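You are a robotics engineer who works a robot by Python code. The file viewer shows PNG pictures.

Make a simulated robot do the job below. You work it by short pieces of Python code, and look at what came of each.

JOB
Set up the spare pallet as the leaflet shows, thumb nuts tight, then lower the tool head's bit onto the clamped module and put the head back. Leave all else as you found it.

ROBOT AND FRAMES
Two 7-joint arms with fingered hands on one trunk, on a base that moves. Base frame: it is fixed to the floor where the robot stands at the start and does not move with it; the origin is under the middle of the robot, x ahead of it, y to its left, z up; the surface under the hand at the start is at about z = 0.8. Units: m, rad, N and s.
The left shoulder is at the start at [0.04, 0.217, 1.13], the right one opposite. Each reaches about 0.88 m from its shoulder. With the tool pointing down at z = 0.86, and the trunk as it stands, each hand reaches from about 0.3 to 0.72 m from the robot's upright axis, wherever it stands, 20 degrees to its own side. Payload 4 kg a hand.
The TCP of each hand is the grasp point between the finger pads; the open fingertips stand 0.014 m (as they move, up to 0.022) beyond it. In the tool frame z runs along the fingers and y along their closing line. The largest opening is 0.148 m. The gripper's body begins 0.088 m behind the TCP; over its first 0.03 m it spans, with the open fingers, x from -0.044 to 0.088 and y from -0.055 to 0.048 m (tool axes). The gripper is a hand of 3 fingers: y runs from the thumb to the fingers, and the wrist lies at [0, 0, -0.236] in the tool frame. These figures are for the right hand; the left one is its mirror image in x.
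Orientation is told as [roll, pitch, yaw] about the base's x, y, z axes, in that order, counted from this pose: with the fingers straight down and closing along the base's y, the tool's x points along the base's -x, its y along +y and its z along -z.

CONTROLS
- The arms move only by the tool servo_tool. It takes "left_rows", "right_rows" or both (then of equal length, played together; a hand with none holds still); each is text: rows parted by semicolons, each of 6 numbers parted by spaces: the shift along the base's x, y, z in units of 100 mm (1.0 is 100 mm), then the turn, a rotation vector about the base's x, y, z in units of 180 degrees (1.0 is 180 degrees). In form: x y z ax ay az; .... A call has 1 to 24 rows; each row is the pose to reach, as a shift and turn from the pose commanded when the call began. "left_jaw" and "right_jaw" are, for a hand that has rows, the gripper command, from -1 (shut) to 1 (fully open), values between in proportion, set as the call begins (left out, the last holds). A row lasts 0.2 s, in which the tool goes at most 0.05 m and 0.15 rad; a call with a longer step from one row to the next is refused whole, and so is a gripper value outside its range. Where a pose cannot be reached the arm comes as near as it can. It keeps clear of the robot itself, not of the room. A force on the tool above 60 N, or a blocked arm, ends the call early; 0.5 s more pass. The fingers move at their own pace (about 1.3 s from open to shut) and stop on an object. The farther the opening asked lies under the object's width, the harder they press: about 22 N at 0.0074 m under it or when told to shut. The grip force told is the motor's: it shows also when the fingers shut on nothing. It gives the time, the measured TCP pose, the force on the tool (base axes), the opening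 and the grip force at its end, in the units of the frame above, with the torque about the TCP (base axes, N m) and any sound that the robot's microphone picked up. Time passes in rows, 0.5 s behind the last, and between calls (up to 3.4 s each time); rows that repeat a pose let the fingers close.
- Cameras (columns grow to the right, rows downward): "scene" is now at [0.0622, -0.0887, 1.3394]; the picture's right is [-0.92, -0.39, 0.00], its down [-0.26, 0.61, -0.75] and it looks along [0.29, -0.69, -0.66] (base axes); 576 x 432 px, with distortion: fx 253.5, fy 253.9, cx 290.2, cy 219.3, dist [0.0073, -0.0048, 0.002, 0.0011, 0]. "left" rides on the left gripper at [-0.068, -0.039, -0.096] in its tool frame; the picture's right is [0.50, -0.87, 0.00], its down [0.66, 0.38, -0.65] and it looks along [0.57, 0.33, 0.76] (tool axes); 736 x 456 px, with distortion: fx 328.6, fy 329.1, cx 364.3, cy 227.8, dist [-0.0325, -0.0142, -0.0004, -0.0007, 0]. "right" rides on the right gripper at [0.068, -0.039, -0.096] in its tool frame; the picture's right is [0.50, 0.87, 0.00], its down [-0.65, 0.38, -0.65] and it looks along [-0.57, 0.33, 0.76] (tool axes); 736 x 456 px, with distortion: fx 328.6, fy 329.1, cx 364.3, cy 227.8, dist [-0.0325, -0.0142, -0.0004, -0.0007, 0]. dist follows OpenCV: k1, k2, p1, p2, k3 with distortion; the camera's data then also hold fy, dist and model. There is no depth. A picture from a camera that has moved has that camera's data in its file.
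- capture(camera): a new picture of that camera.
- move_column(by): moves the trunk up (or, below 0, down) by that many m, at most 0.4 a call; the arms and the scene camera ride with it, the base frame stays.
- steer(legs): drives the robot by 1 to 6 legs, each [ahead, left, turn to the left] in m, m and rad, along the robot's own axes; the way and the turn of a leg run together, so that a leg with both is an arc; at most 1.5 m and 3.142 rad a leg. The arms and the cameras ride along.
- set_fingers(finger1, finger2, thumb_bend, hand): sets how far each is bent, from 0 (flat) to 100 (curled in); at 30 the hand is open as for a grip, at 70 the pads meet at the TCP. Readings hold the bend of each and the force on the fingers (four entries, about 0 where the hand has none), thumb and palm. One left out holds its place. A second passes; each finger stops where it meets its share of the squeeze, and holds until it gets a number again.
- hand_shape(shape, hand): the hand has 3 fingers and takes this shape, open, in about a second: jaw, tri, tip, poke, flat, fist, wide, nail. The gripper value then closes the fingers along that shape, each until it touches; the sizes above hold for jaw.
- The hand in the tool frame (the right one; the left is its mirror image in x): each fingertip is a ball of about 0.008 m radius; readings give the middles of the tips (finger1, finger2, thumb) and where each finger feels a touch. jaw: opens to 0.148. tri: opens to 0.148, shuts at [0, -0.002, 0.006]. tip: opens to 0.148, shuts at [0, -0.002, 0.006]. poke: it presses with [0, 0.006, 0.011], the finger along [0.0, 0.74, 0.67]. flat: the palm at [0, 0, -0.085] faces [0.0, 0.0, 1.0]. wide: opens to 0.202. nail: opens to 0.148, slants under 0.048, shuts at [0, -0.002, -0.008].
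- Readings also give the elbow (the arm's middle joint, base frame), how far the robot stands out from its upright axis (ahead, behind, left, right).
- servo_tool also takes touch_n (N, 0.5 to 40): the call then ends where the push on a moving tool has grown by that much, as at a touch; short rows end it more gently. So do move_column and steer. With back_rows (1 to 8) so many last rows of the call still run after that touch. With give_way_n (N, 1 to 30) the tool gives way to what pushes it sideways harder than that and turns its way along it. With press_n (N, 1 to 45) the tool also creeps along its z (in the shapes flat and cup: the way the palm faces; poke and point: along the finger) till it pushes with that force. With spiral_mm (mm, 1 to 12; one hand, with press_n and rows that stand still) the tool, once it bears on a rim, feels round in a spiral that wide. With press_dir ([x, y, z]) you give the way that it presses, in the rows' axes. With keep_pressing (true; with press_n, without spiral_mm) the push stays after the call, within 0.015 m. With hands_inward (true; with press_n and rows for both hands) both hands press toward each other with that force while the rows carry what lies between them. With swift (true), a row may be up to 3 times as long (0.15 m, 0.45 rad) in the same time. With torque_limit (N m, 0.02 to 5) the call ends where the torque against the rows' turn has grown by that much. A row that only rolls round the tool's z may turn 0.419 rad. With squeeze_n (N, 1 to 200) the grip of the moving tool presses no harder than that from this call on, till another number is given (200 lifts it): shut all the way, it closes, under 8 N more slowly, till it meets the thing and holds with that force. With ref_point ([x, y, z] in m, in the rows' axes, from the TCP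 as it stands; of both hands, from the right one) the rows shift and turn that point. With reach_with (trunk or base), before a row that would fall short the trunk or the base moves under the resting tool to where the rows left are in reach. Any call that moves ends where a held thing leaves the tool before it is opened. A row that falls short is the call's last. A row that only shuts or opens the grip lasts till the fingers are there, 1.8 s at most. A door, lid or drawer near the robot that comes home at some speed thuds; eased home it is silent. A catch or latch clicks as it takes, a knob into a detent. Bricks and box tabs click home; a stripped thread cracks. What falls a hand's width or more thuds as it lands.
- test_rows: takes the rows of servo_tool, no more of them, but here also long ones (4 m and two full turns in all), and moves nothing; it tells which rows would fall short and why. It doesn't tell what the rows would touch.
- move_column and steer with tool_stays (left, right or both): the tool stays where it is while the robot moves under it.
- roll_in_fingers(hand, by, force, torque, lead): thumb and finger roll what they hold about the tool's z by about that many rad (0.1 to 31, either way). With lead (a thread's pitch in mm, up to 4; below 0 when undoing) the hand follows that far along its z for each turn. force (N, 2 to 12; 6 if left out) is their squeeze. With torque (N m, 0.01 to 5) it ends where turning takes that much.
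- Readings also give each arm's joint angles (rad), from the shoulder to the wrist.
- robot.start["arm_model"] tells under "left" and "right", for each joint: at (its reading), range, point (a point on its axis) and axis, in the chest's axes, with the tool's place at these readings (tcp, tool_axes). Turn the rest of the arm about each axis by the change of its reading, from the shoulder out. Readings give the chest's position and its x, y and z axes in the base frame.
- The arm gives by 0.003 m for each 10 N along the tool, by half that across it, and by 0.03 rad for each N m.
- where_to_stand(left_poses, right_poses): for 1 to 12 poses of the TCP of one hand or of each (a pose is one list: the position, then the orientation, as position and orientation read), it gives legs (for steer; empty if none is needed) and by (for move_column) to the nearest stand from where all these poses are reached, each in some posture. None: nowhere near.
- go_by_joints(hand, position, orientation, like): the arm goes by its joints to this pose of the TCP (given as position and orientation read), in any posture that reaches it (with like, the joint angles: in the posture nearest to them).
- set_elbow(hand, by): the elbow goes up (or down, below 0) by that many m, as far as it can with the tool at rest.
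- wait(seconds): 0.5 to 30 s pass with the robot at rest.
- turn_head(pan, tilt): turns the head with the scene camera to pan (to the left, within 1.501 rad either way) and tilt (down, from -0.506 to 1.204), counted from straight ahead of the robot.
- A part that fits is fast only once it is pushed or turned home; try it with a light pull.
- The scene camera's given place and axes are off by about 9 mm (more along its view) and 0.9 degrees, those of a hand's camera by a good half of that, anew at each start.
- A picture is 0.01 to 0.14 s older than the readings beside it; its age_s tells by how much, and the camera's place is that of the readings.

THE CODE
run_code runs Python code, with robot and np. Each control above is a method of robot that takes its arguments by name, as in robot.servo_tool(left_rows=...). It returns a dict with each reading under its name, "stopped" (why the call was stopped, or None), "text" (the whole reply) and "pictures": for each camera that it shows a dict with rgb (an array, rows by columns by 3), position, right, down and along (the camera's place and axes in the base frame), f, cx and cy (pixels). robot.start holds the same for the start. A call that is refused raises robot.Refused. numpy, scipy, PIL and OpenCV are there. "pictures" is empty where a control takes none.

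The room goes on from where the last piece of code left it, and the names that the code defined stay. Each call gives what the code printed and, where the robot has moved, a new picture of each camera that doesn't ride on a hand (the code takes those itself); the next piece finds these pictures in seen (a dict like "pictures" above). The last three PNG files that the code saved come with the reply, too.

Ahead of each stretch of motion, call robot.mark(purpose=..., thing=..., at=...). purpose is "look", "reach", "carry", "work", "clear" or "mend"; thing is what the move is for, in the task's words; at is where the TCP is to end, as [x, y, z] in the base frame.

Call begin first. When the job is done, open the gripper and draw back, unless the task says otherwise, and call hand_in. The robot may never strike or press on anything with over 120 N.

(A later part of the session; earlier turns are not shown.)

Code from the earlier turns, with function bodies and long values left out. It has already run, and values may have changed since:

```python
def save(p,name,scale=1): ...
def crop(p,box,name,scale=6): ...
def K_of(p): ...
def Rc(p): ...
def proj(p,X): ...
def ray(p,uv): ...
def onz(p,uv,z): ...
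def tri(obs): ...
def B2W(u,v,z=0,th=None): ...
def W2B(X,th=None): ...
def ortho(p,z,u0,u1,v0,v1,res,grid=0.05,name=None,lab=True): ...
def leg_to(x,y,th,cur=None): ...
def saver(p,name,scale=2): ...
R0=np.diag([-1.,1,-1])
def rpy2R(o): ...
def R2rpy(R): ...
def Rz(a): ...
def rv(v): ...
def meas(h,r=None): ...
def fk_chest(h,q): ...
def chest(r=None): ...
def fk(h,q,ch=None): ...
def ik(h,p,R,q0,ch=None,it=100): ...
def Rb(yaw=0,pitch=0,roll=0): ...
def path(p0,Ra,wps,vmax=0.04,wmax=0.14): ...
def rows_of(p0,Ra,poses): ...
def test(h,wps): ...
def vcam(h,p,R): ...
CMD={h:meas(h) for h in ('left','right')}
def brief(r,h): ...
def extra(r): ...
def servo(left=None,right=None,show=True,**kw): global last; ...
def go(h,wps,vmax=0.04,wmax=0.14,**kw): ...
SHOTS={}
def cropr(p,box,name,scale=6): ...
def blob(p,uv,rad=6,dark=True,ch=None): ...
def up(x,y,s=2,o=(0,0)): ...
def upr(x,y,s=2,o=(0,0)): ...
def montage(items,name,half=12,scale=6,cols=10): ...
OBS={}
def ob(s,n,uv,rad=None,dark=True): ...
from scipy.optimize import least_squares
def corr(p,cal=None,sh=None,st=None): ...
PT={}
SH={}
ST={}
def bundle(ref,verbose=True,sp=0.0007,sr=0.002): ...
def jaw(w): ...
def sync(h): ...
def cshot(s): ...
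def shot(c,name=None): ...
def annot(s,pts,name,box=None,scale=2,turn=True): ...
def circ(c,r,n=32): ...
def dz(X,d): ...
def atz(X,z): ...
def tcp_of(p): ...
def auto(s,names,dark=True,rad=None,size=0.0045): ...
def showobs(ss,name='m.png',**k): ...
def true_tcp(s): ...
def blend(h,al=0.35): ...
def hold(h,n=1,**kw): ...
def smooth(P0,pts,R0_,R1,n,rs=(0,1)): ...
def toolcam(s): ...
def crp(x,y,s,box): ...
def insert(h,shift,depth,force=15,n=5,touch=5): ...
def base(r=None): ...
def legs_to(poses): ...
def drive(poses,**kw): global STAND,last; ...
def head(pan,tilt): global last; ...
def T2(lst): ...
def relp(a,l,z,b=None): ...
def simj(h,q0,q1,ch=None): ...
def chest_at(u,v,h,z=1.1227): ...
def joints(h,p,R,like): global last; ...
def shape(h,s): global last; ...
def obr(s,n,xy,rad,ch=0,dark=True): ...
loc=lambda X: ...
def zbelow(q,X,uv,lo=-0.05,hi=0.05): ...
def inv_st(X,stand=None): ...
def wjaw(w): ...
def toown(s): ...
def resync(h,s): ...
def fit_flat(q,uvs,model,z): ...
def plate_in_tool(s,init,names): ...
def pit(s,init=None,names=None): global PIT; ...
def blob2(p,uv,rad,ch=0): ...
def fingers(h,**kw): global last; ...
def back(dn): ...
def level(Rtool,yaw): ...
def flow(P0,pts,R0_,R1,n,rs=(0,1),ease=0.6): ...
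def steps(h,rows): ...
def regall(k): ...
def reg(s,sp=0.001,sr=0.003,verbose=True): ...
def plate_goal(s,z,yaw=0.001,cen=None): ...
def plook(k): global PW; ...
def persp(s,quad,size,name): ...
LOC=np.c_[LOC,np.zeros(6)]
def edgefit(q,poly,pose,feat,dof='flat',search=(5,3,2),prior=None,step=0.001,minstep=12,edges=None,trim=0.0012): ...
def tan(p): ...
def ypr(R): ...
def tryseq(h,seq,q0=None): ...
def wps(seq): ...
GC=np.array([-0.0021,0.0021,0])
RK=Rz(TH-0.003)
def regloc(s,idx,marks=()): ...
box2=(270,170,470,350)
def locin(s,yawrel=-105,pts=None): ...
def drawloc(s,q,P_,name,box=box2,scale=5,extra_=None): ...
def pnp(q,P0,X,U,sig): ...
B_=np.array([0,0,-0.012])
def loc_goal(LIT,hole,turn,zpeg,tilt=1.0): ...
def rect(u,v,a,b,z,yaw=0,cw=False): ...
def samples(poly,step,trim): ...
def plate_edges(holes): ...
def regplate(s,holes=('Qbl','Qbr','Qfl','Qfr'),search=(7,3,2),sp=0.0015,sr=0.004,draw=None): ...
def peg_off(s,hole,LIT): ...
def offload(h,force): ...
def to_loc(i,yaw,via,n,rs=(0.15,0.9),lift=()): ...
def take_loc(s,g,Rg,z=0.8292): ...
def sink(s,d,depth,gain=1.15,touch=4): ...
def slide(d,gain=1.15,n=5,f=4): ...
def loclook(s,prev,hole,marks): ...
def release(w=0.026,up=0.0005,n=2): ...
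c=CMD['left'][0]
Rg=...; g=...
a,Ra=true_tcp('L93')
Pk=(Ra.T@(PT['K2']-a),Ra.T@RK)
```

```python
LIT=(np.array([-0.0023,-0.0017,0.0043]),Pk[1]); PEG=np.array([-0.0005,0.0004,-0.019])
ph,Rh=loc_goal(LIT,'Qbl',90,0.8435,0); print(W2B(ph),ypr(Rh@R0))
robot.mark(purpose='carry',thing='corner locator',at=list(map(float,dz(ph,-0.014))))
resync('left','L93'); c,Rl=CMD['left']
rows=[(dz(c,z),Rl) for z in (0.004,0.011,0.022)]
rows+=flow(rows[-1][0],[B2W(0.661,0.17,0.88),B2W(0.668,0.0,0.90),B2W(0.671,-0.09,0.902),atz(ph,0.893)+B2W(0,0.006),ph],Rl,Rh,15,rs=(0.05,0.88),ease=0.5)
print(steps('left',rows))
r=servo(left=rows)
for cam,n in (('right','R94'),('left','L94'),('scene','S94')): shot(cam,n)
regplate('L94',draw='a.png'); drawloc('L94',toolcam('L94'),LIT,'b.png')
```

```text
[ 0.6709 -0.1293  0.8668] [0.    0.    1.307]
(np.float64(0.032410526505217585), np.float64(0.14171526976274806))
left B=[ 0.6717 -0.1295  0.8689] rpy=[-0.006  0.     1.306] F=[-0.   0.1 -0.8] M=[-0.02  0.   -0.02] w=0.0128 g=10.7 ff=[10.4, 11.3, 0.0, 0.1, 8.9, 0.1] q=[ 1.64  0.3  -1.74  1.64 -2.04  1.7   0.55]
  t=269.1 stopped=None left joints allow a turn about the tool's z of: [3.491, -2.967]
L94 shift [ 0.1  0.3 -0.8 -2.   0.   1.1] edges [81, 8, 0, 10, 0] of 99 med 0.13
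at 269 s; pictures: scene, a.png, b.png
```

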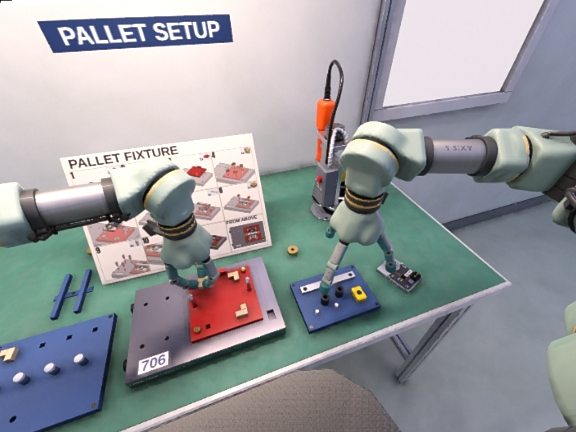

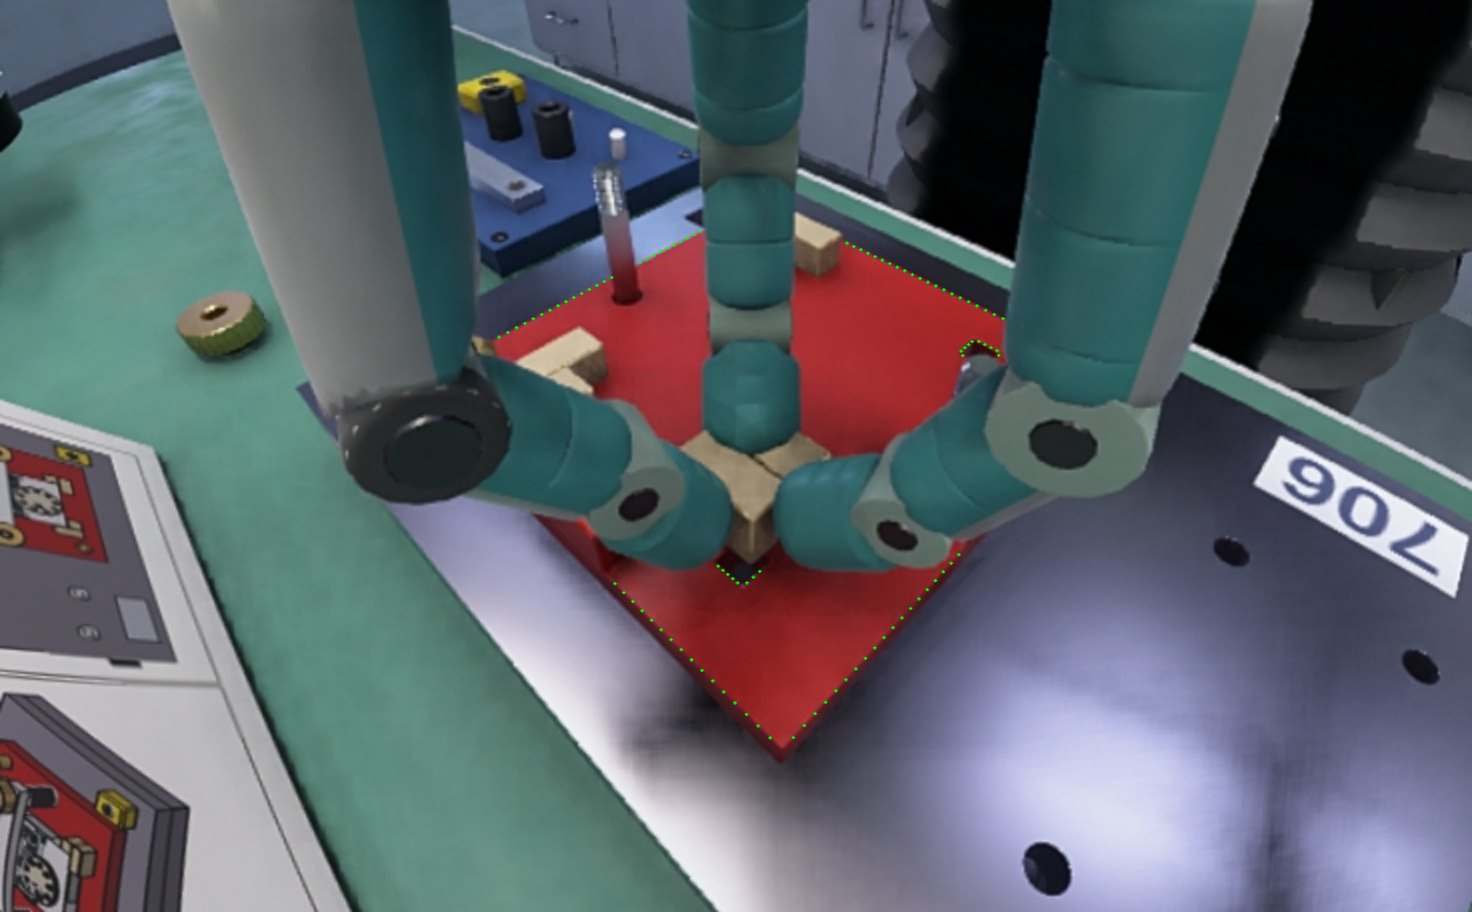

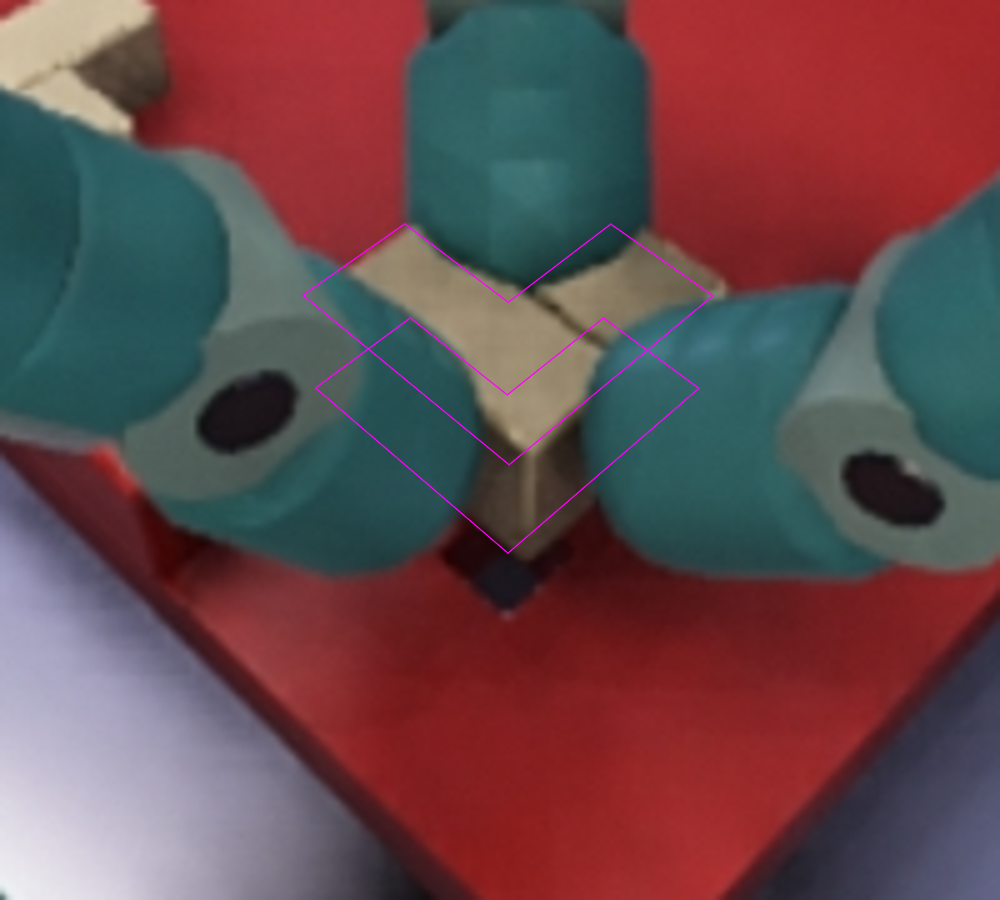

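```python
X4=[LOC[0],LOC[0]+B_,LOC[1],LOC[4],LOC[2]]
Pk93=(Pk[0]+Pk[1]@np.array([-0.0003,0.0003,0]),Pk[1])
U93=np.array([crp(x,y,5,box2) for x,y in ((511,466),(511,548),(713,298),(402,240),(633,243))])
BIAS4=U93-proj(toolcam('L93'),Pk93[0]+np.array(X4)@Pk93[1].T)
U=np.array([crp(x,y,5,box2) for x,y in ((529,453),(528,538),(725,289),(408,227),(643,231))])-BIAS4
LIT,x,e=pnp(toolcam('L94'),Pk93,X4,U,[.002,.002,.0004,.02,.02,.03]); print(LIT[0],x,e)
auto('L94',['B','C','D']); regplate('L94'); d=peg_off('L94','Qbl',LIT)
```

```text
[-0.0026 -0.0006  0.004 ] [ 0.2  1.4  0.3 -5.  13.4 20.5] [ 0.  -0.3  0.5  0.3  0.2  0.6 -0.8 -0.6  0.1 -0.2]
L94 shift [ 0.1  0.3 -0.9 -3.4  0.7 -0.9] edges [81, 8, 0, 10, 0] of 99 med 0.16 {'B': [0.3, -0.1], 'C': [-0.3, -0.1], 'D': [0.4, -0.1]}
tcp [ 0.6704 -0.1293  0.8676] peg off [-1.1  0.2  6.6] loc rpy [-0.0167  0.0228  1.5871] cmd-true [ 0.5  0.  -0.8]
at 269 s; pictures: none, as the robot has not moved
```

```python
def sink(s,d,depth,dyaw=0,gain=1.0,touch=4):
    c0=CMD['left'][0]; resync('left',s); c,Rl=CMD['left']; e=(c0-c)*np.array([1,1,0])
    p1=c-gain*d*np.array([1,1,0])-0.4*e*(np.linalg.norm(e)<0.004); H=d[2]+depth; Rl=Rz(dyaw)@Rl
    zs=np.r_[0.0008,np.linspace(0.003,H,int(np.ceil((H-0.003)/0.0025))+1)]
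    return servo(left=[(dz(p1,-z),Rl) for z in zs],touch_n=touch)
r=sink('L94',d,0.0105,-0.016)
d=loclook('L95','L94','Qbl',['B','C','D'])
```

```text
left B=[ 0.6728 -0.1281  0.8538] rpy=[-0.004  0.002  1.296] F=[ 1.7 -1.7  1.1] M=[-0.01 -0.    0.01] w=0.0128 g=14.2 ff=[12.4, 15.0, 0.0, 0.0, 11.7, 0.0] q=[ 1.62  0.29 -1.75  1.62 -2.05  1.67  0.54]
  t=271.5 stopped=stopped in row 8 (left hand): the force on the tool changed by as much as was asked; the commanded pose now lies on the row's line, as far along as the tool got left joints allow a turn about the tool's z of: [3.491, -2.967] | stopped in row 8 (left hand): the force on the tool changed by as much as was asked; the commanded pose now lies on the row's line, as far along as the tool got
L95 shift [ 0.4 -0.7 -0.   0.9  0.8 -0.1] edges [68, 0, 0, 6, 0] of 77 med 0.16 
L95 shift [ 0.5 -0.6  0.5  1.3 -3.  -2.6] edges [69, 0, 0, 6, 0] of 77 med 0.20 {'B': [-0.2, 0.6], 'C': [-2.2, -1.2], 'D': [0.1, -0.2]}
tcp [ 0.6724 -0.1299  0.854 ] peg off [ 0.8 -0.2 -7. ] loc rpy [-0.018   0.019   1.5776] cmd-true [ 0.4  1.8 -0.2]
at 271 s; pictures: scene, b.png
```

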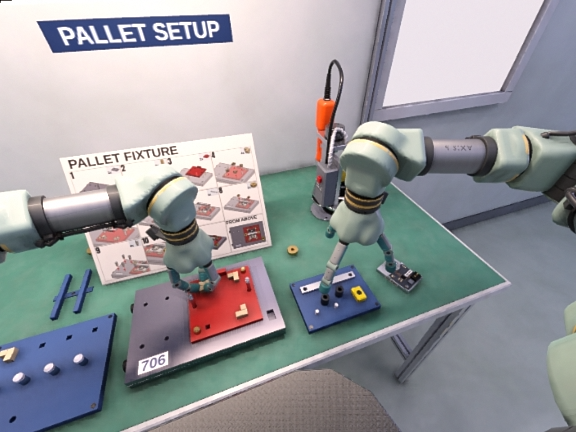

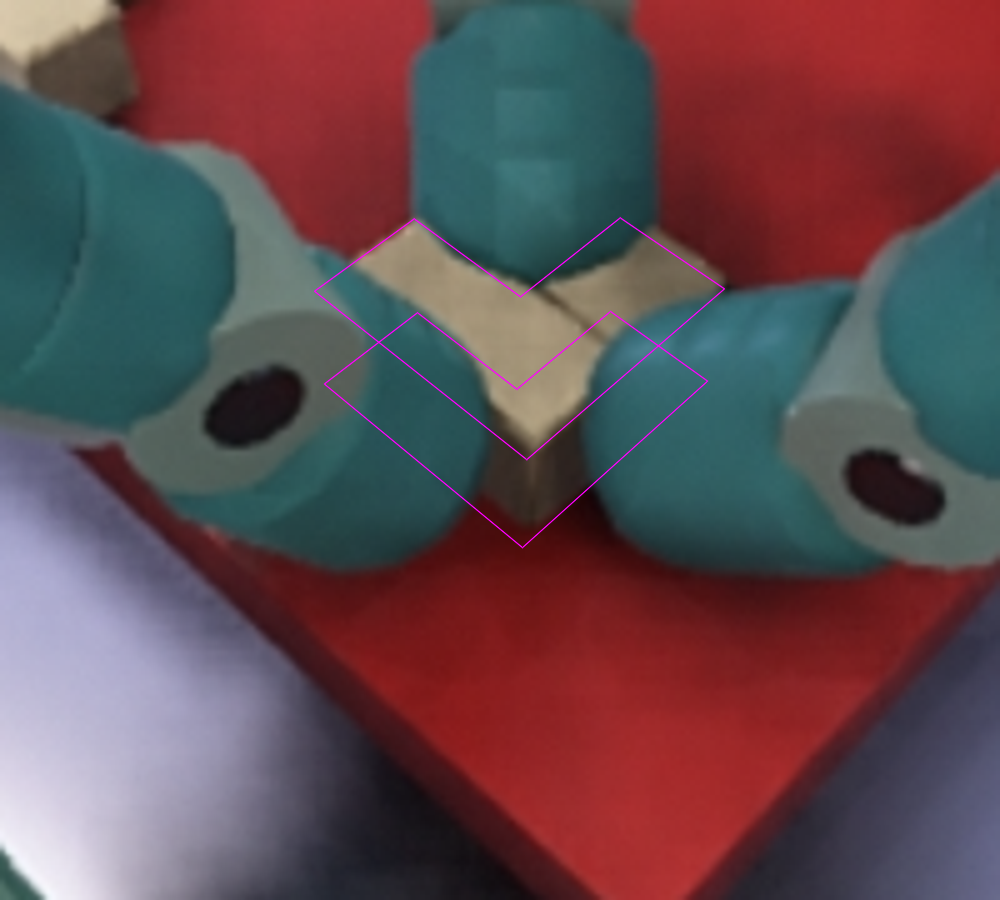

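```python
OBS.pop(('L95','C')); regplate('L95')
r=hold('left',3,press_n=6)
sync('left'); c=CMD['left'][0]; offload('left',5); CMD['left']=(CMD['left'][0],CMD['left'][1])
Rl=CMD['left'][1]; robot.mark(purpose='clear',thing='corner locator',at=list(map(float,dz(c,0.02))))
r=servo(left=[(dz(c,0.0005),Rl)]*2,left_jaw=jaw(0.026),show=False)
GC0=GC.copy(); GC=GC0+np.array([-0.0013,-0.0008,0])
r,g,Rg=to_loc(3,-23,[B2W(0.671,-0.12,0.897),B2W(0.668,-0.04,0.902),B2W(0.66,0.18,0.89)],15,lift=[dz(c,0.008),dz(c,0.024)],rs=(0.08,0.92))
for cam,n in (('right','R96'),('left','L96'),('scene','S96')): shot(cam,n)
regloc('L96',[3],['h1']); print(W2B(g))
saver(SHOTS['L96'],'a.png',1.6); crop(SHOTS['S96'],(170,250,290,350),'b.png',8)
```

```text
L95 shift [ 0.5 -0.6  0.4  1.4 -1.9 -0.8] edges [68, 0, 0, 6, 0] of 78 med 0.18 {'B': [-0.2, 0.2], 'D': [-0.2, -0.6]}
left B=[ 0.6745 -0.1304  0.8529] rpy=[-0.008  0.002  1.297] F=[ 2.5 -1.3  5.9] M=[-0.    0.03 -0.02] w=0.0133 g=15.3 ff=[14.4, 17.1, 0.1, 0.1, 13.7, 0.1] q=[ 1.61  0.29 -1.75  1.62 -2.05  1.67  0.54]
  t=272.2 stopped=None left joints allow a turn about the tool's z of: [3.491, -2.967]
(np.float64(0.032415205637499195), np.float64(0.14845411058286528))
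left B=[0.6574 0.2341 0.8456] rpy=[ 0.002  0.002 -0.408] F=[-0.1 -0.   0.2] M=[ 0.03  0.   -0.02] w=0.0278 g=0.0 ff=[0.1, 0.0, 0.0, 0.0, 0.0, 0.0] q=[ 1.83  1.04 -2.09  1.68 -1.92  1.51 -1.83]
  t=278.0 stopped=None left joints allow a turn about the tool's z of: [1.222, -5.411]
 K 3 [-0.0001  0.0008  0.    ] -0.0157 {'n': 61, 'of': 80, 'dil': np.float64(-0.05), 'med': 0.29}
L96 shift [ 2.3 -3.5  4.8 -0.1 74.2  4.5] res {'K3_0': [-0.5, 0.3], 'K3_1': [0.9, 0.2], 'K3_5': [-2.0, -3.0], 'h1': [1.5, 0.7]} tcp [0.6593 0.2319 0.8505]
[0.6587 0.2334 0.825 ]
at 278 s; pictures: scene, a.png, b.png
```

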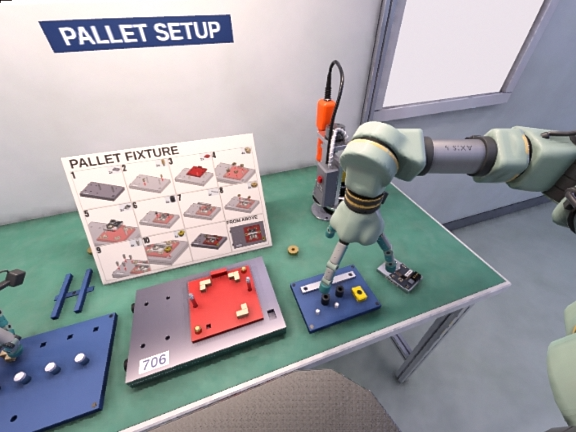

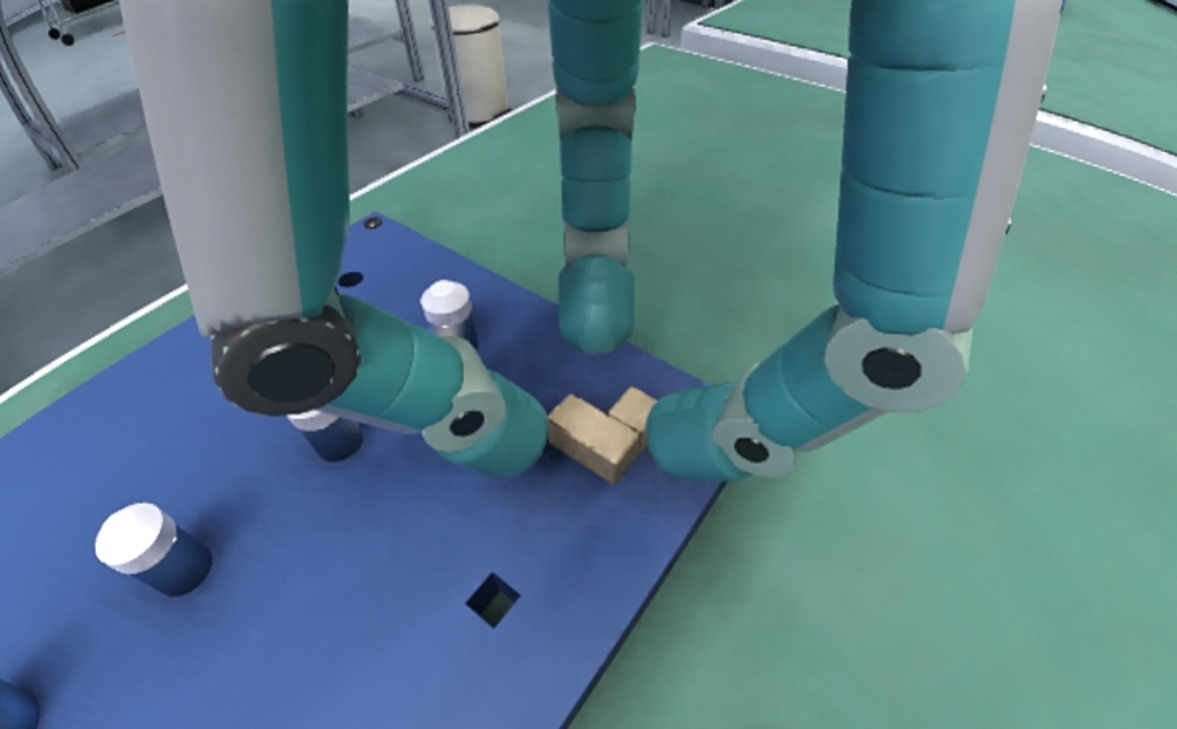

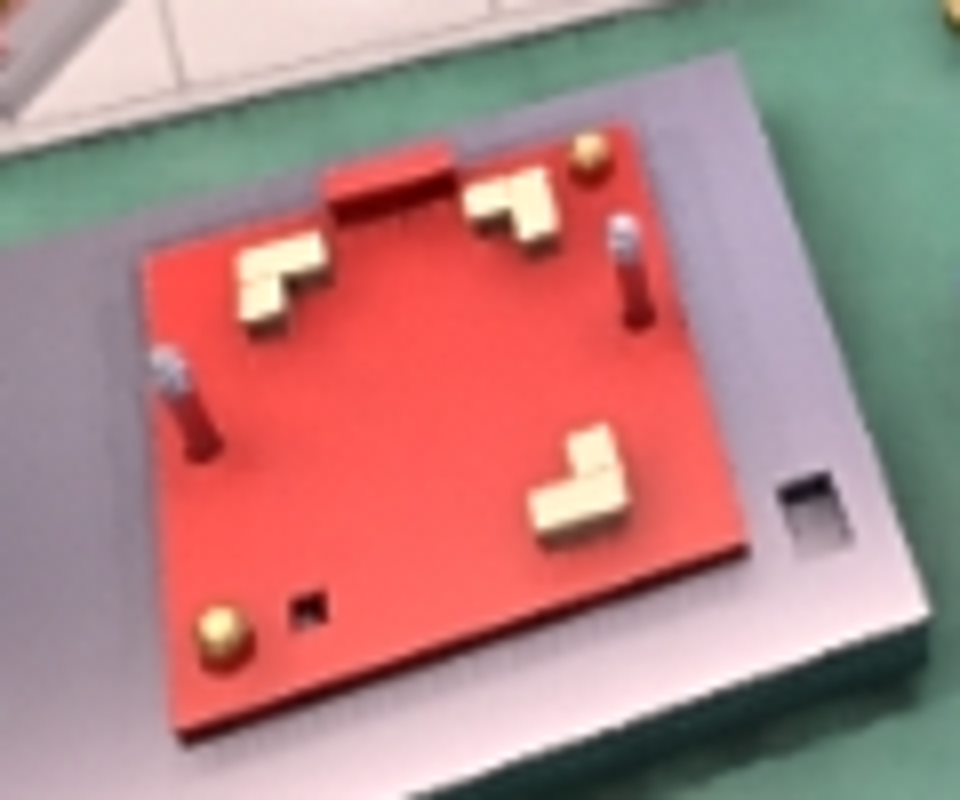

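```python
def reg(s,sp=0.0013,sr=0.004,verbose=True):
    p=SHOTS[s]; ns=[n for (t,n) in OBS if t==s and n in PT]; uv=np.array([OBS[(s,n)] for n in ns]); X=np.array([PT[n] for n in ns])
    def f(x):
        m=(proj(corr(p,None,x,ST.get(p['stand'])),X)-uv).ravel()/0.45; m=np.sign(m)*2.5*np.sqrt(np.log1p((m/2.5)**2))
        return np.r_[m,x/np.array([sp]*3+[sr]*3)]
    def f0(x):
        m=(proj(corr(p,None,x,ST.get(p['stand'])),X)-uv).ravel()/2; m=np.sign(m)*np.sqrt(2*(np.sqrt(1+m**2)-1))
        return np.r_[m,x/np.array([sp]*3+[sr]*3)]
    sol=least_squares(f,least_squares(f0,np.zeros(6),x_scale=0.001).x,x_scale=0.001); SH[s]=sol.x
    e=(proj(cshot(s),X)-uv)
    if verbose: print(s,'shift',np.round(sol.x*1000,1),'res',{n:np.round(v,1).tolist() for n,v in zip(ns,e)},*(('tcp',W2B(true_tcp(s)[0])) if p['cam']!='scene' else ()))
OBS.pop(('L96','h1')); reg('L96'); auto('L96',['LfL']); ob('L96','T2',proj(cshot('L96'),PT['T2'])[0],22); reg('L96')
ok=np.linalg.norm(true_tcp('L96')[0][:2]-g[:2])<0.003
if ok:
    r=take_loc('L96',g,Rg,0.8294)
    shot('left','L97'); auto('L97',['LfL']); ob('L97','T2',proj(cshot('L97'),PT['T2'])[0],24); reg('L97')
    a,Ra=true_tcp('L97'); Pk=(Ra.T@(PT['K3']-a),Ra.T@RK); print(Pk[0]); drawloc('L97',toolcam('L97'),Pk,'b.png')
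```

```text
L96 shift [-0.3 -0.7 -0.2  0.1 -0.8  2.3] res {'K3_0': [-0.3, -0.0], 'K3_1': [0.2, 0.3], 'K3_5': [0.2, -0.3]} tcp [0.6561 0.2336 0.8455]
L96 shift [-0.4 -0.5 -0.4  0.1  0.6  1.7] res {'K3_0': [-0.4, -0.2], 'K3_1': [0.0, 0.3], 'K3_5': [0.2, -0.5], 'LfL': [0.1, -0.0], 'T2': [0.1, 0.3]} tcp [0.656  0.2337 0.8453]
left B=[0.6592 0.2328 0.8304] rpy=[ 0.002  0.    -0.408] F=[ 0.  -0.1 -0.2] M=[0.03 0.01 0.02] w=0.0120 g=10.5 ff=[11.9, 12.1, 0.1, 0.0, 10.4, 0.0] q=[ 1.78  1.03 -2.08  1.67 -1.92  1.47 -1.81]
  t=280.5 stopped=None left joints allow a turn about the tool's z of: [1.222, -5.411]
[[-0.0117, 0.0065, 0.0051], [0.012, 0.0069, 0.0057], [0.0, -0.0124, 0.0043]] [[-0.0072, 0.0048, 0.0059], [0.0076, 0.0051, 0.0064], [0.0024, -0.007, 0.005]]
L97 shift [-0.9 -0.6 -3.1 -3.5 -4.1  7.3] res {'LfL': [4.4, -0.5], 'T2': [-0.1, 0.1]} tcp [0.6572 0.2333 0.8255]
[-0.005   0.0009  0.0005]
at 281 s; pictures: scene, b.png
```

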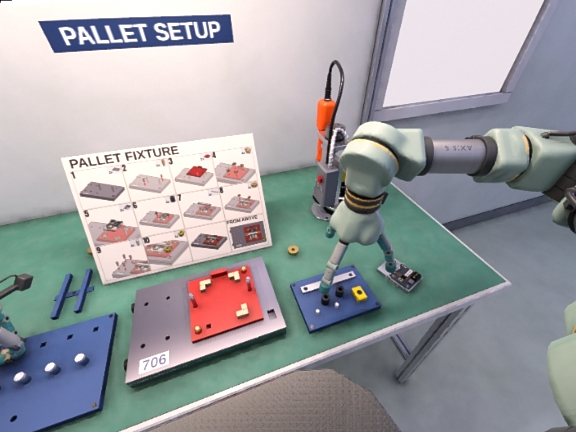

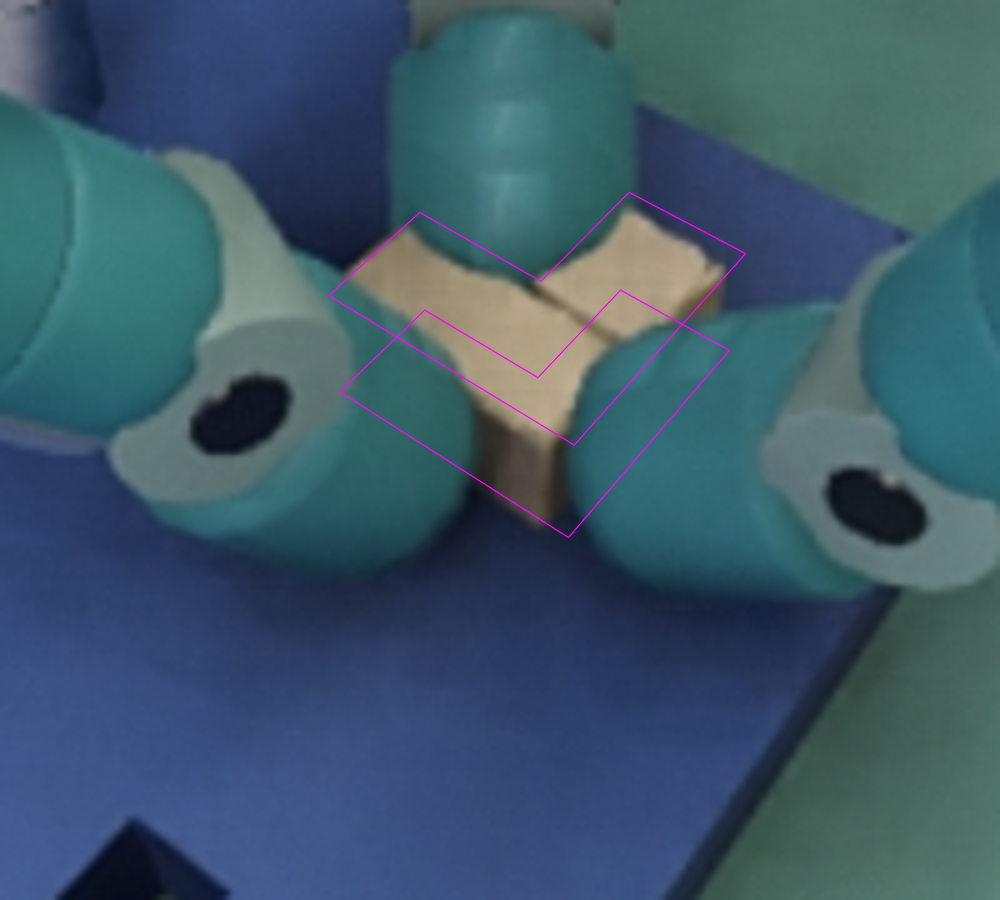

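```python
for n in ['LfL','T2']: OBS.pop(('L97',n))
SH['L97']=SH['L96'].copy()
a,Ra=true_tcp('L97'); Pk=(Ra.T@(PT['K3']-a),Ra.T@RK); print(Pk[0]); Pk[0][2]=0.0046
U=np.array([crp(x,y,5,box2) for x,y in ((546,443),(543,528),(724,268),(404,231),(627,208))])-BIAS4
LIT,x,e=pnp(toolcam('L97'),Pk,X4,U,[.003,.003,.0005,.02,.02,.05]); print(LIT[0],x,e)
ph,Rh=loc_goal(LIT,'Qfl',180,0.8435,0); print(W2B(ph),ypr(Rh@R0))
robot.mark(purpose='carry',thing='corner locator',at=list(map(float,dz(ph,-0.014))))
c,Rl=CMD['left']; CMD['left']=(0.5*c+0.5*a,Rl); c=CMD['left'][0]
turn=(ypr(Rh@R0)[2]-ypr(Rl@R0)[2])%(2*np.pi)
rows=[(dz(c,z),Rl) for z in (0.004,0.011,0.022)]
pos=flow(rows[-1][0],[B2W(0.655,0.22,0.88),B2W(0.60,0.02,0.90),B2W(0.579,-0.09,0.902),atz(ph,0.893)+B2W(0,0.006),ph],Rl,Rl,24,ease=0.5)
rows+=[(p_,Rz(turn*min(1,(i+1)/22))@Rl) for i,(p_,_) in enumerate(pos)]
print(steps('left',rows),turn)
r=servo(left=rows)
for cam,n in (('right','R98'),('left','L98'),('scene','S98')): shot(cam,n)
regplate('L98',draw='a.png'); drawloc('L98',toolcam('L98'),LIT,'b.png'); cropr(SHOTS['R98'],(460,50,560,150),'c.png',9)
```

```text
[-0.0047  0.0004  0.0033]
[-0.0021  0.0004  0.0041] [ -2.3   1.    0.5  10.9  16.1 -32.8] [-0.1 -0.3 -0.1  0.5  0.9  1.1  0.2  0.3 -0.9 -1.7]
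[ 0.5764 -0.128   0.8666] [0.    0.    2.771]
(np.float64(0.024390887805065726), np.float64(0.1443363636363639)) 3.1754
left B=[ 0.5775 -0.1275  0.8666] rpy=[ 0.002 -0.004  2.766] F=[-0.1  0.6  0.3] M=[-0.    0.01  0.  ] w=0.0126 g=15.8 ff=[13.9, 17.0, 0.0, 0.0, 12.7, 0.1] q=[ 1.5   0.35 -1.56  2.   -2.26  1.93  2.21]
  t=287.4 stopped=None left joints allow a turn about the tool's z of: [5.411, -1.222]
L98 shift [ 0.4 -0.7  0.4 -0.9 -0.   0.2] edges [66, 0, 0, 3, 0] of 70 med 0.12
at 287 s; pictures: scene, a.png, b.png, c.png
```

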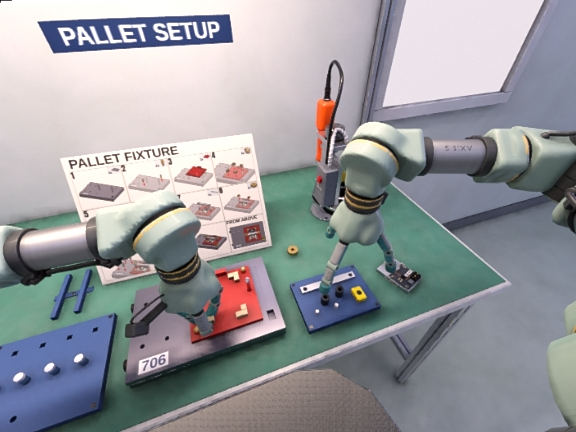

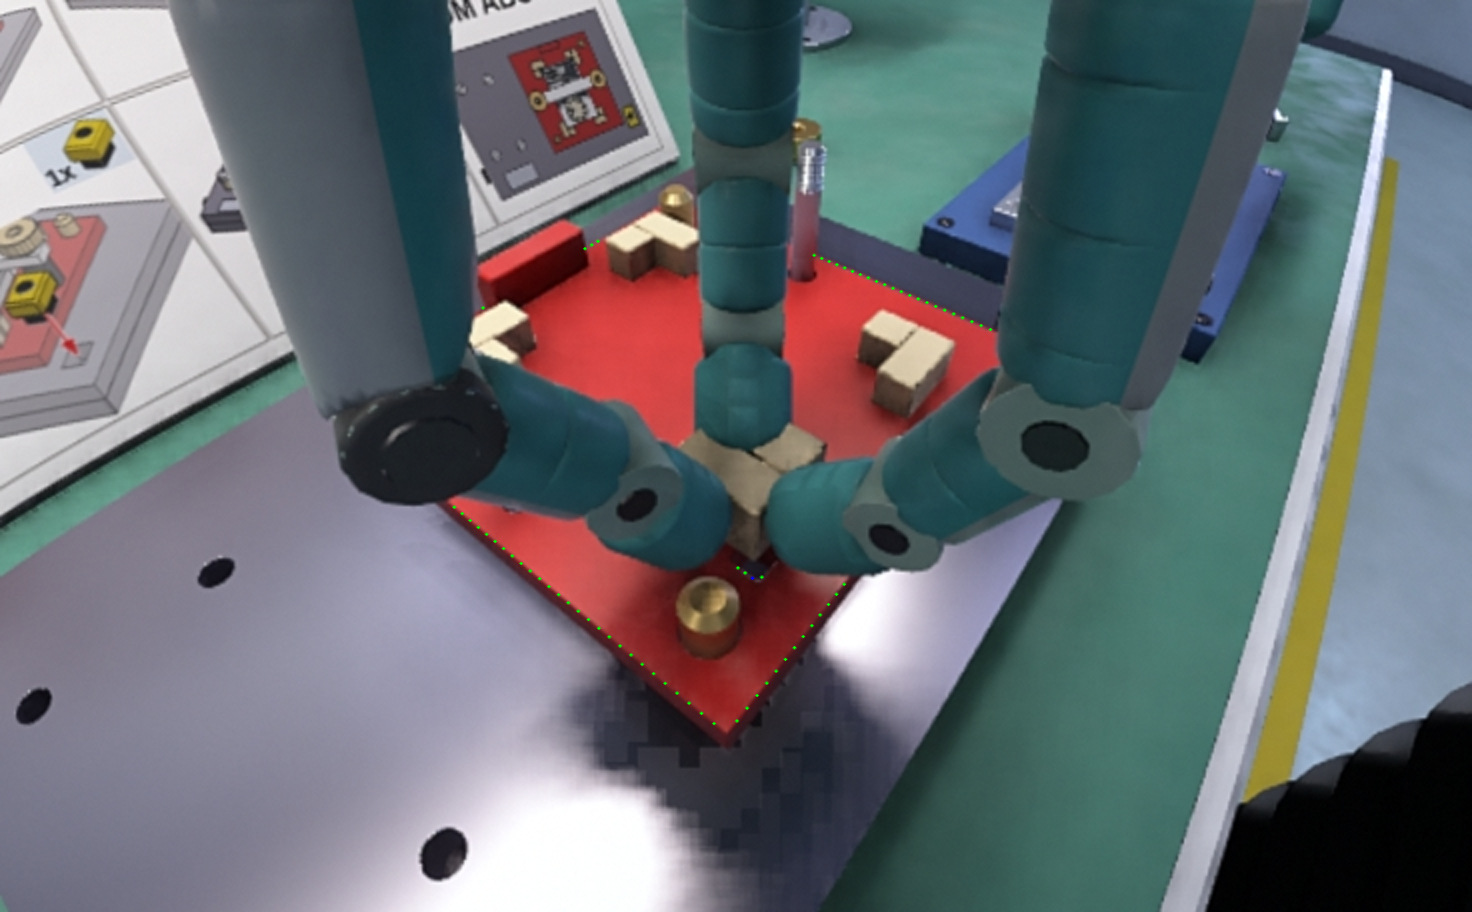

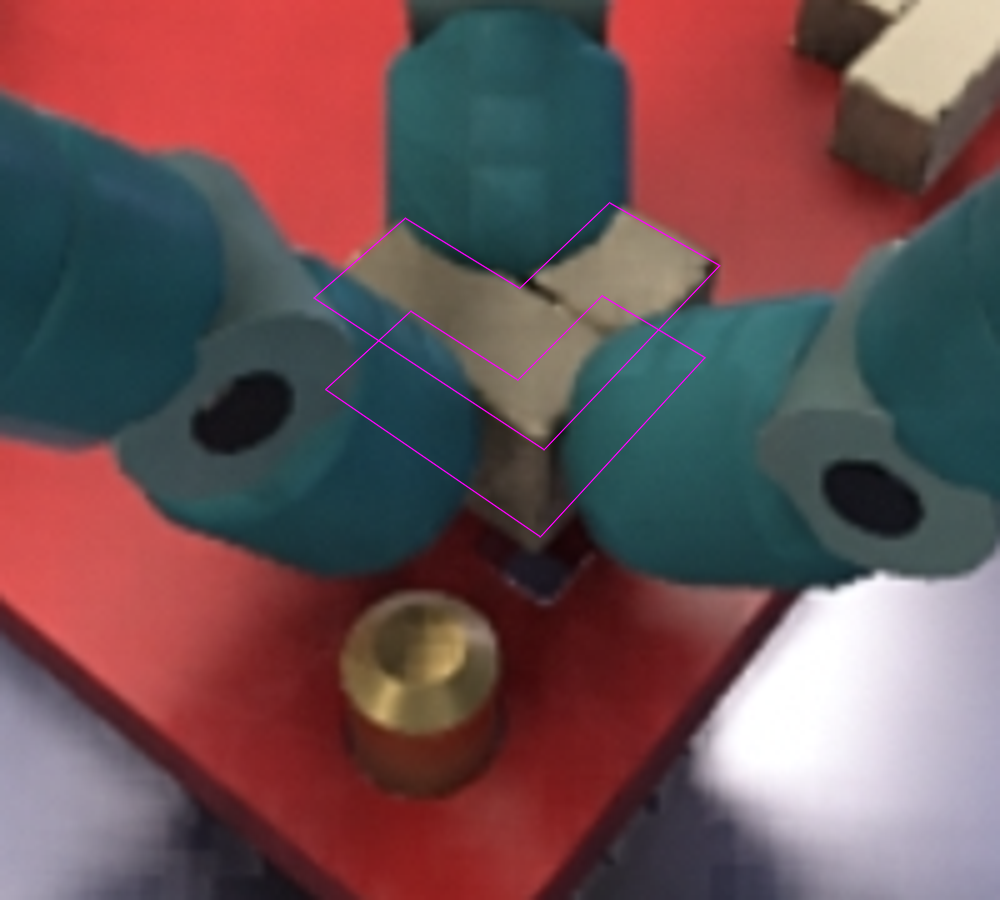

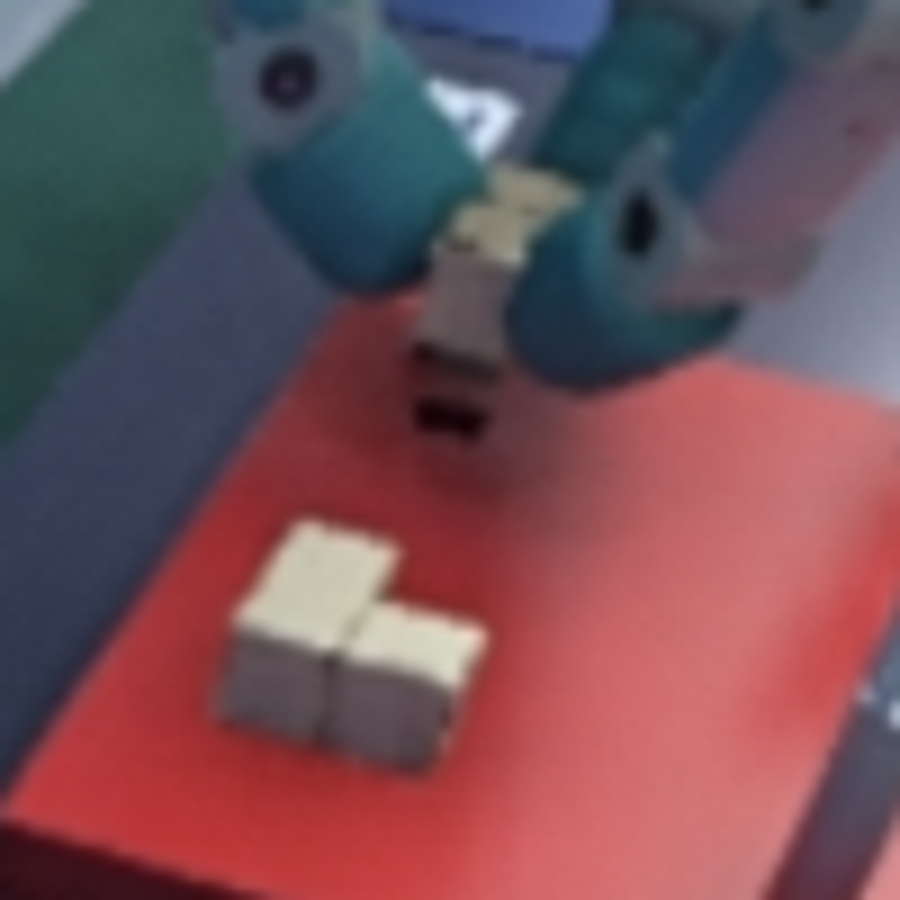

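```python
U=np.array([crp(x,y,5,box2) for x,y in ((543,437),(541,522),(716,265),(400,222),(625,205))])-BIAS4
LIT,x,e=pnp(toolcam('L98'),LIT,X4,U,[.002,.002,.0004,.015,.015,.03]); print(LIT[0],x,e)
auto('L98',['A','B','D']); regplate('L98'); d=peg_off('L98','Qfl',LIT)
a,Ra=true_tcp('L98'); dy=(np.pi-ypr(Ra@LIT[1])[2]+np.pi)%(2*np.pi)-np.pi; print(dy)
if np.linalg.norm(d[:2])<0.003 and abs(dy)<0.05:
    r=sink('L98',d,0.0095,dy*0.8)
    d=loclook('L99','L98','Qfl',['A','B','D'])
    shot('right','R99'); cropr(SHOTS['R99'],(460,50,560,150),'c.png',9)
```

```text
[-0.0016  0.0004  0.0039] [-0.5  0.2  0.1 -2.9 10.9  1.8] [ 0.  -0.4  0.4  0.5  0.1  1.4  0.1 -0.2 -0.6 -1.3]
L98 shift [ 0.4 -0.7  0.6  0.6  0.  -1.2] edges [66, 0, 0, 2, 0] of 69 med 0.16 {'A': [-0.1, -0.1], 'B': [-0.0, 0.1], 'D': [0.4, 0.2]}
tcp [ 0.5778 -0.1281  0.867 ] peg off [ 1.9 -0.2  6.1] loc rpy [0.0022 0.0198 3.1363] cmd-true [-1.4  0.2 -0.4]
0.00529265358979325
left B=[ 0.5767 -0.1284  0.8617] rpy=[ 0.002 -0.005  2.774] F=[-0.8 -0.4  1. ] M=[-0.02  0.01 -0.01] w=0.0126 g=15.5 ff=[15.2, 18.2, 0.0, 0.1, 12.5, 0.0] q=[ 1.49  0.35 -1.57  2.   -2.27  1.92  2.23]
  t=289.1 stopped=stopped in row 6 (left hand): the force on the tool changed by as much as was asked; the commanded pose now lies on the row's line, as far along as the tool got left joints allow a turn about the tool's z of: [5.411, -1.222] | stopped in row 6 (left hand): the force on the tool changed by as much as was asked; the commanded pose now lies on the row's line, as far along as the tool got
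L99 shift [-0.7 -0.   0.1 -0.5  0.7  2.2] edges [63, 0, 0, 0, 0] of 66 med 0.14 
L99 shift [-0.8  0.1  0.5  2.6  1.   0.9] edges [62, 0, 0, 0, 0] of 65 med 0.14 {'A': [0.3, -0.6], 'B': [-0.6, 0.1], 'D': [0.4, 0.4]}
tcp [ 0.576  -0.1287  0.8609] peg off [ 0.2 -0.8  0. ] loc rpy [ 0.0006  0.0184 -3.1372] cmd-true [0.7 0.4 0.8]
at 289 s; pictures: scene, b.png, c.png
```

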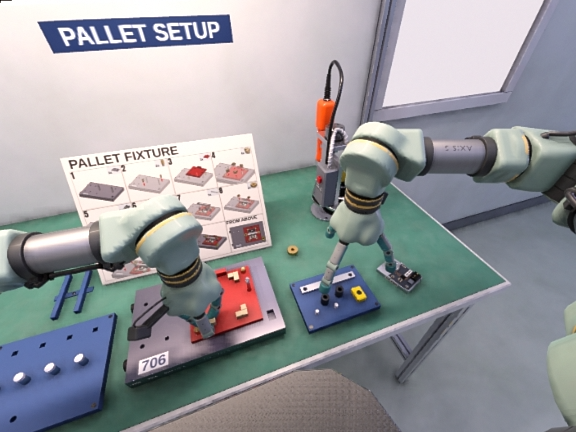

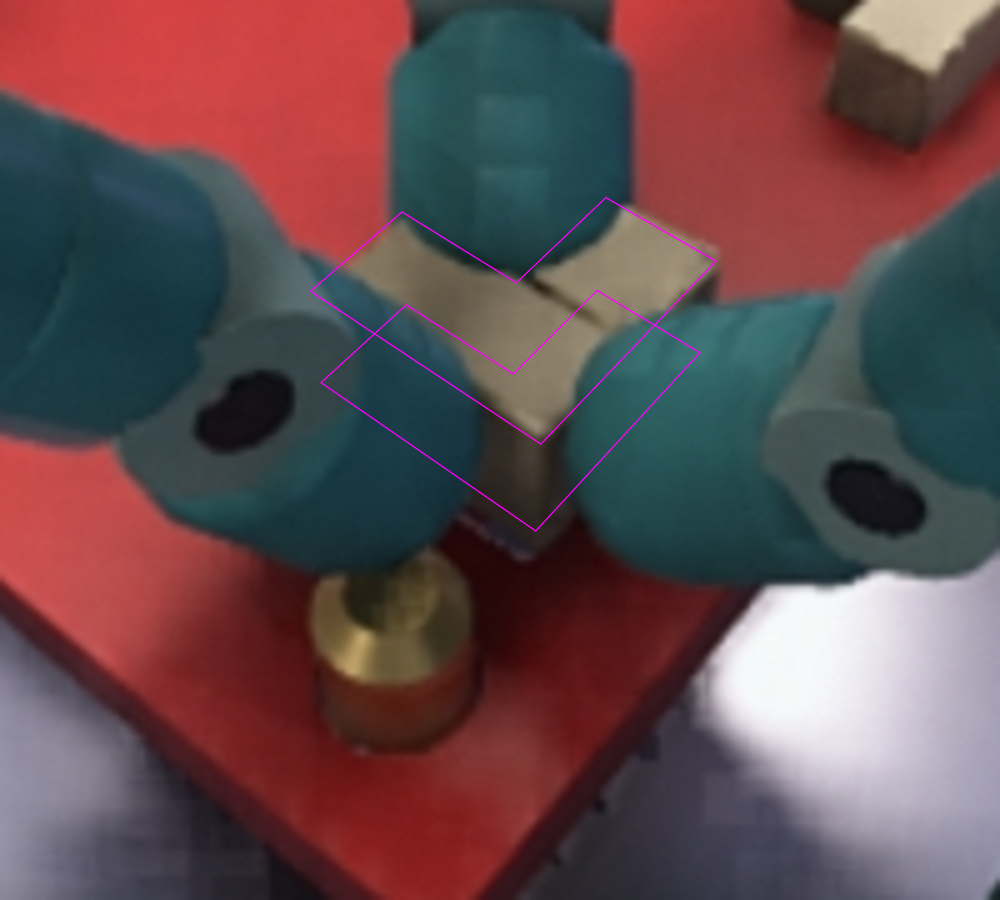

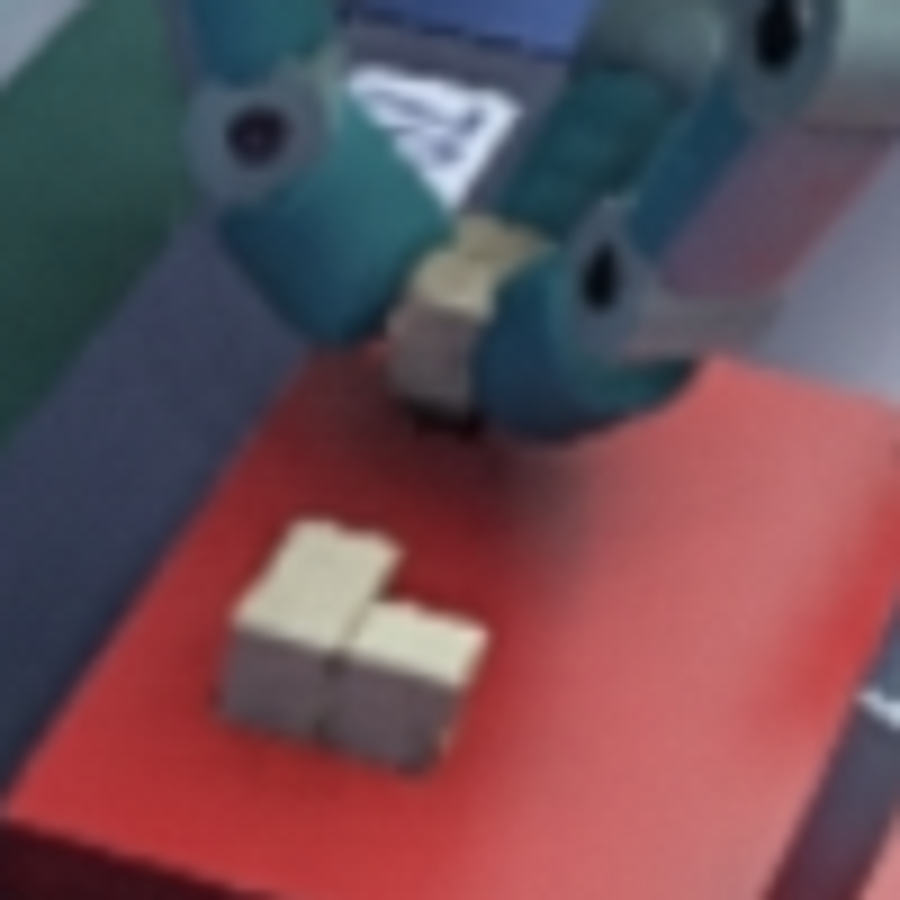

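```python
c,Rl=CMD['left']; p1=c+B2W(0,0.001,0)
r=servo(left=[(p1,Rl),(p1,Rl)],press_n=3)
if meas('left')[0][2]>0.8592: r=hold('left',3,press_n=7,spiral_mm=2)
else: r=hold('left',5,press_n=6)
print(r['left_fingertips'],r.get('left_touch'))
d=loclook('L100','L99','Qfl',['A','B','D'])
shot('right','R100'); cropr(SHOTS['R100'],(460,50,560,150),'c.png',9)
```

```text
left B=[ 0.5763 -0.1281  0.8617] rpy=[ 0.002 -0.003  2.774] F=[ 0.7 -0.8  1.8] M=[-0.03  0.03 -0.04] w=0.0126 g=16.2 ff=[15.1, 18.6, 0.0, 0.0, 13.4, 0.0] q=[ 1.49  0.35 -1.57  2.01 -2.27  1.92  2.23]
  t=289.6 stopped=None left joints allow a turn about the tool's z of: [5.411, -1.222]
left B=[ 0.5778 -0.1288  0.8526] rpy=[-0.005  0.002  2.775] F=[-0.9 -1.   1.4] M=[-0.    0.01 -0.05] w=0.0127 g=16.0 ff=[15.9, 20.1, 0.1, 0.1, 14.6, 0.1] q=[ 1.48  0.35 -1.58  2.   -2.29  1.91  2.23]
  t=294.3 stopped=stopped in row 3 (left hand): it sank and bears again, or is held from two sides; the commanded pose is now the measured one left joints allow a turn about the tool's z of: [5.411, -1.222] | the left tool went since the first touch: [0.002, -0.0007, -0.0083] | stopped in row 3 (left hand): it sank and bears again, or is held from two sides; the commanded pose is now the measured one
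[[-0.0109, 0.0074, 0.0052], [0.0128, 0.007, 0.0049], [0.0, -0.0118, 0.0054]] [[-0.0055, 0.0063, 0.0054], [0.0078, 0.0058, 0.0061], [0.0009, -0.0066, 0.0058]]
L100 shift [-0.5  0.4 -0.  -0.6  1.8  2.3] edges [54, 0, 0, 0, 0] of 60 med 0.17 
L100 shift [-0.7  0.7  0.7  3.9  0.8 -2.2] edges [55, 0, 0, 0, 0] of 58 med 0.21 {'A': [5.9, -3.8], 'B': [-0.3, -0.0], 'D': [0.5, 0.5]}
tcp [ 0.5776 -0.1283  0.8525] peg off [ 1.8 -0.3 -8.4] loc rpy [-0.0038  0.025  -3.1391] cmd-true [ 0.2 -0.5  0.1]
at 294 s; pictures: scene, b.png, c.png
```

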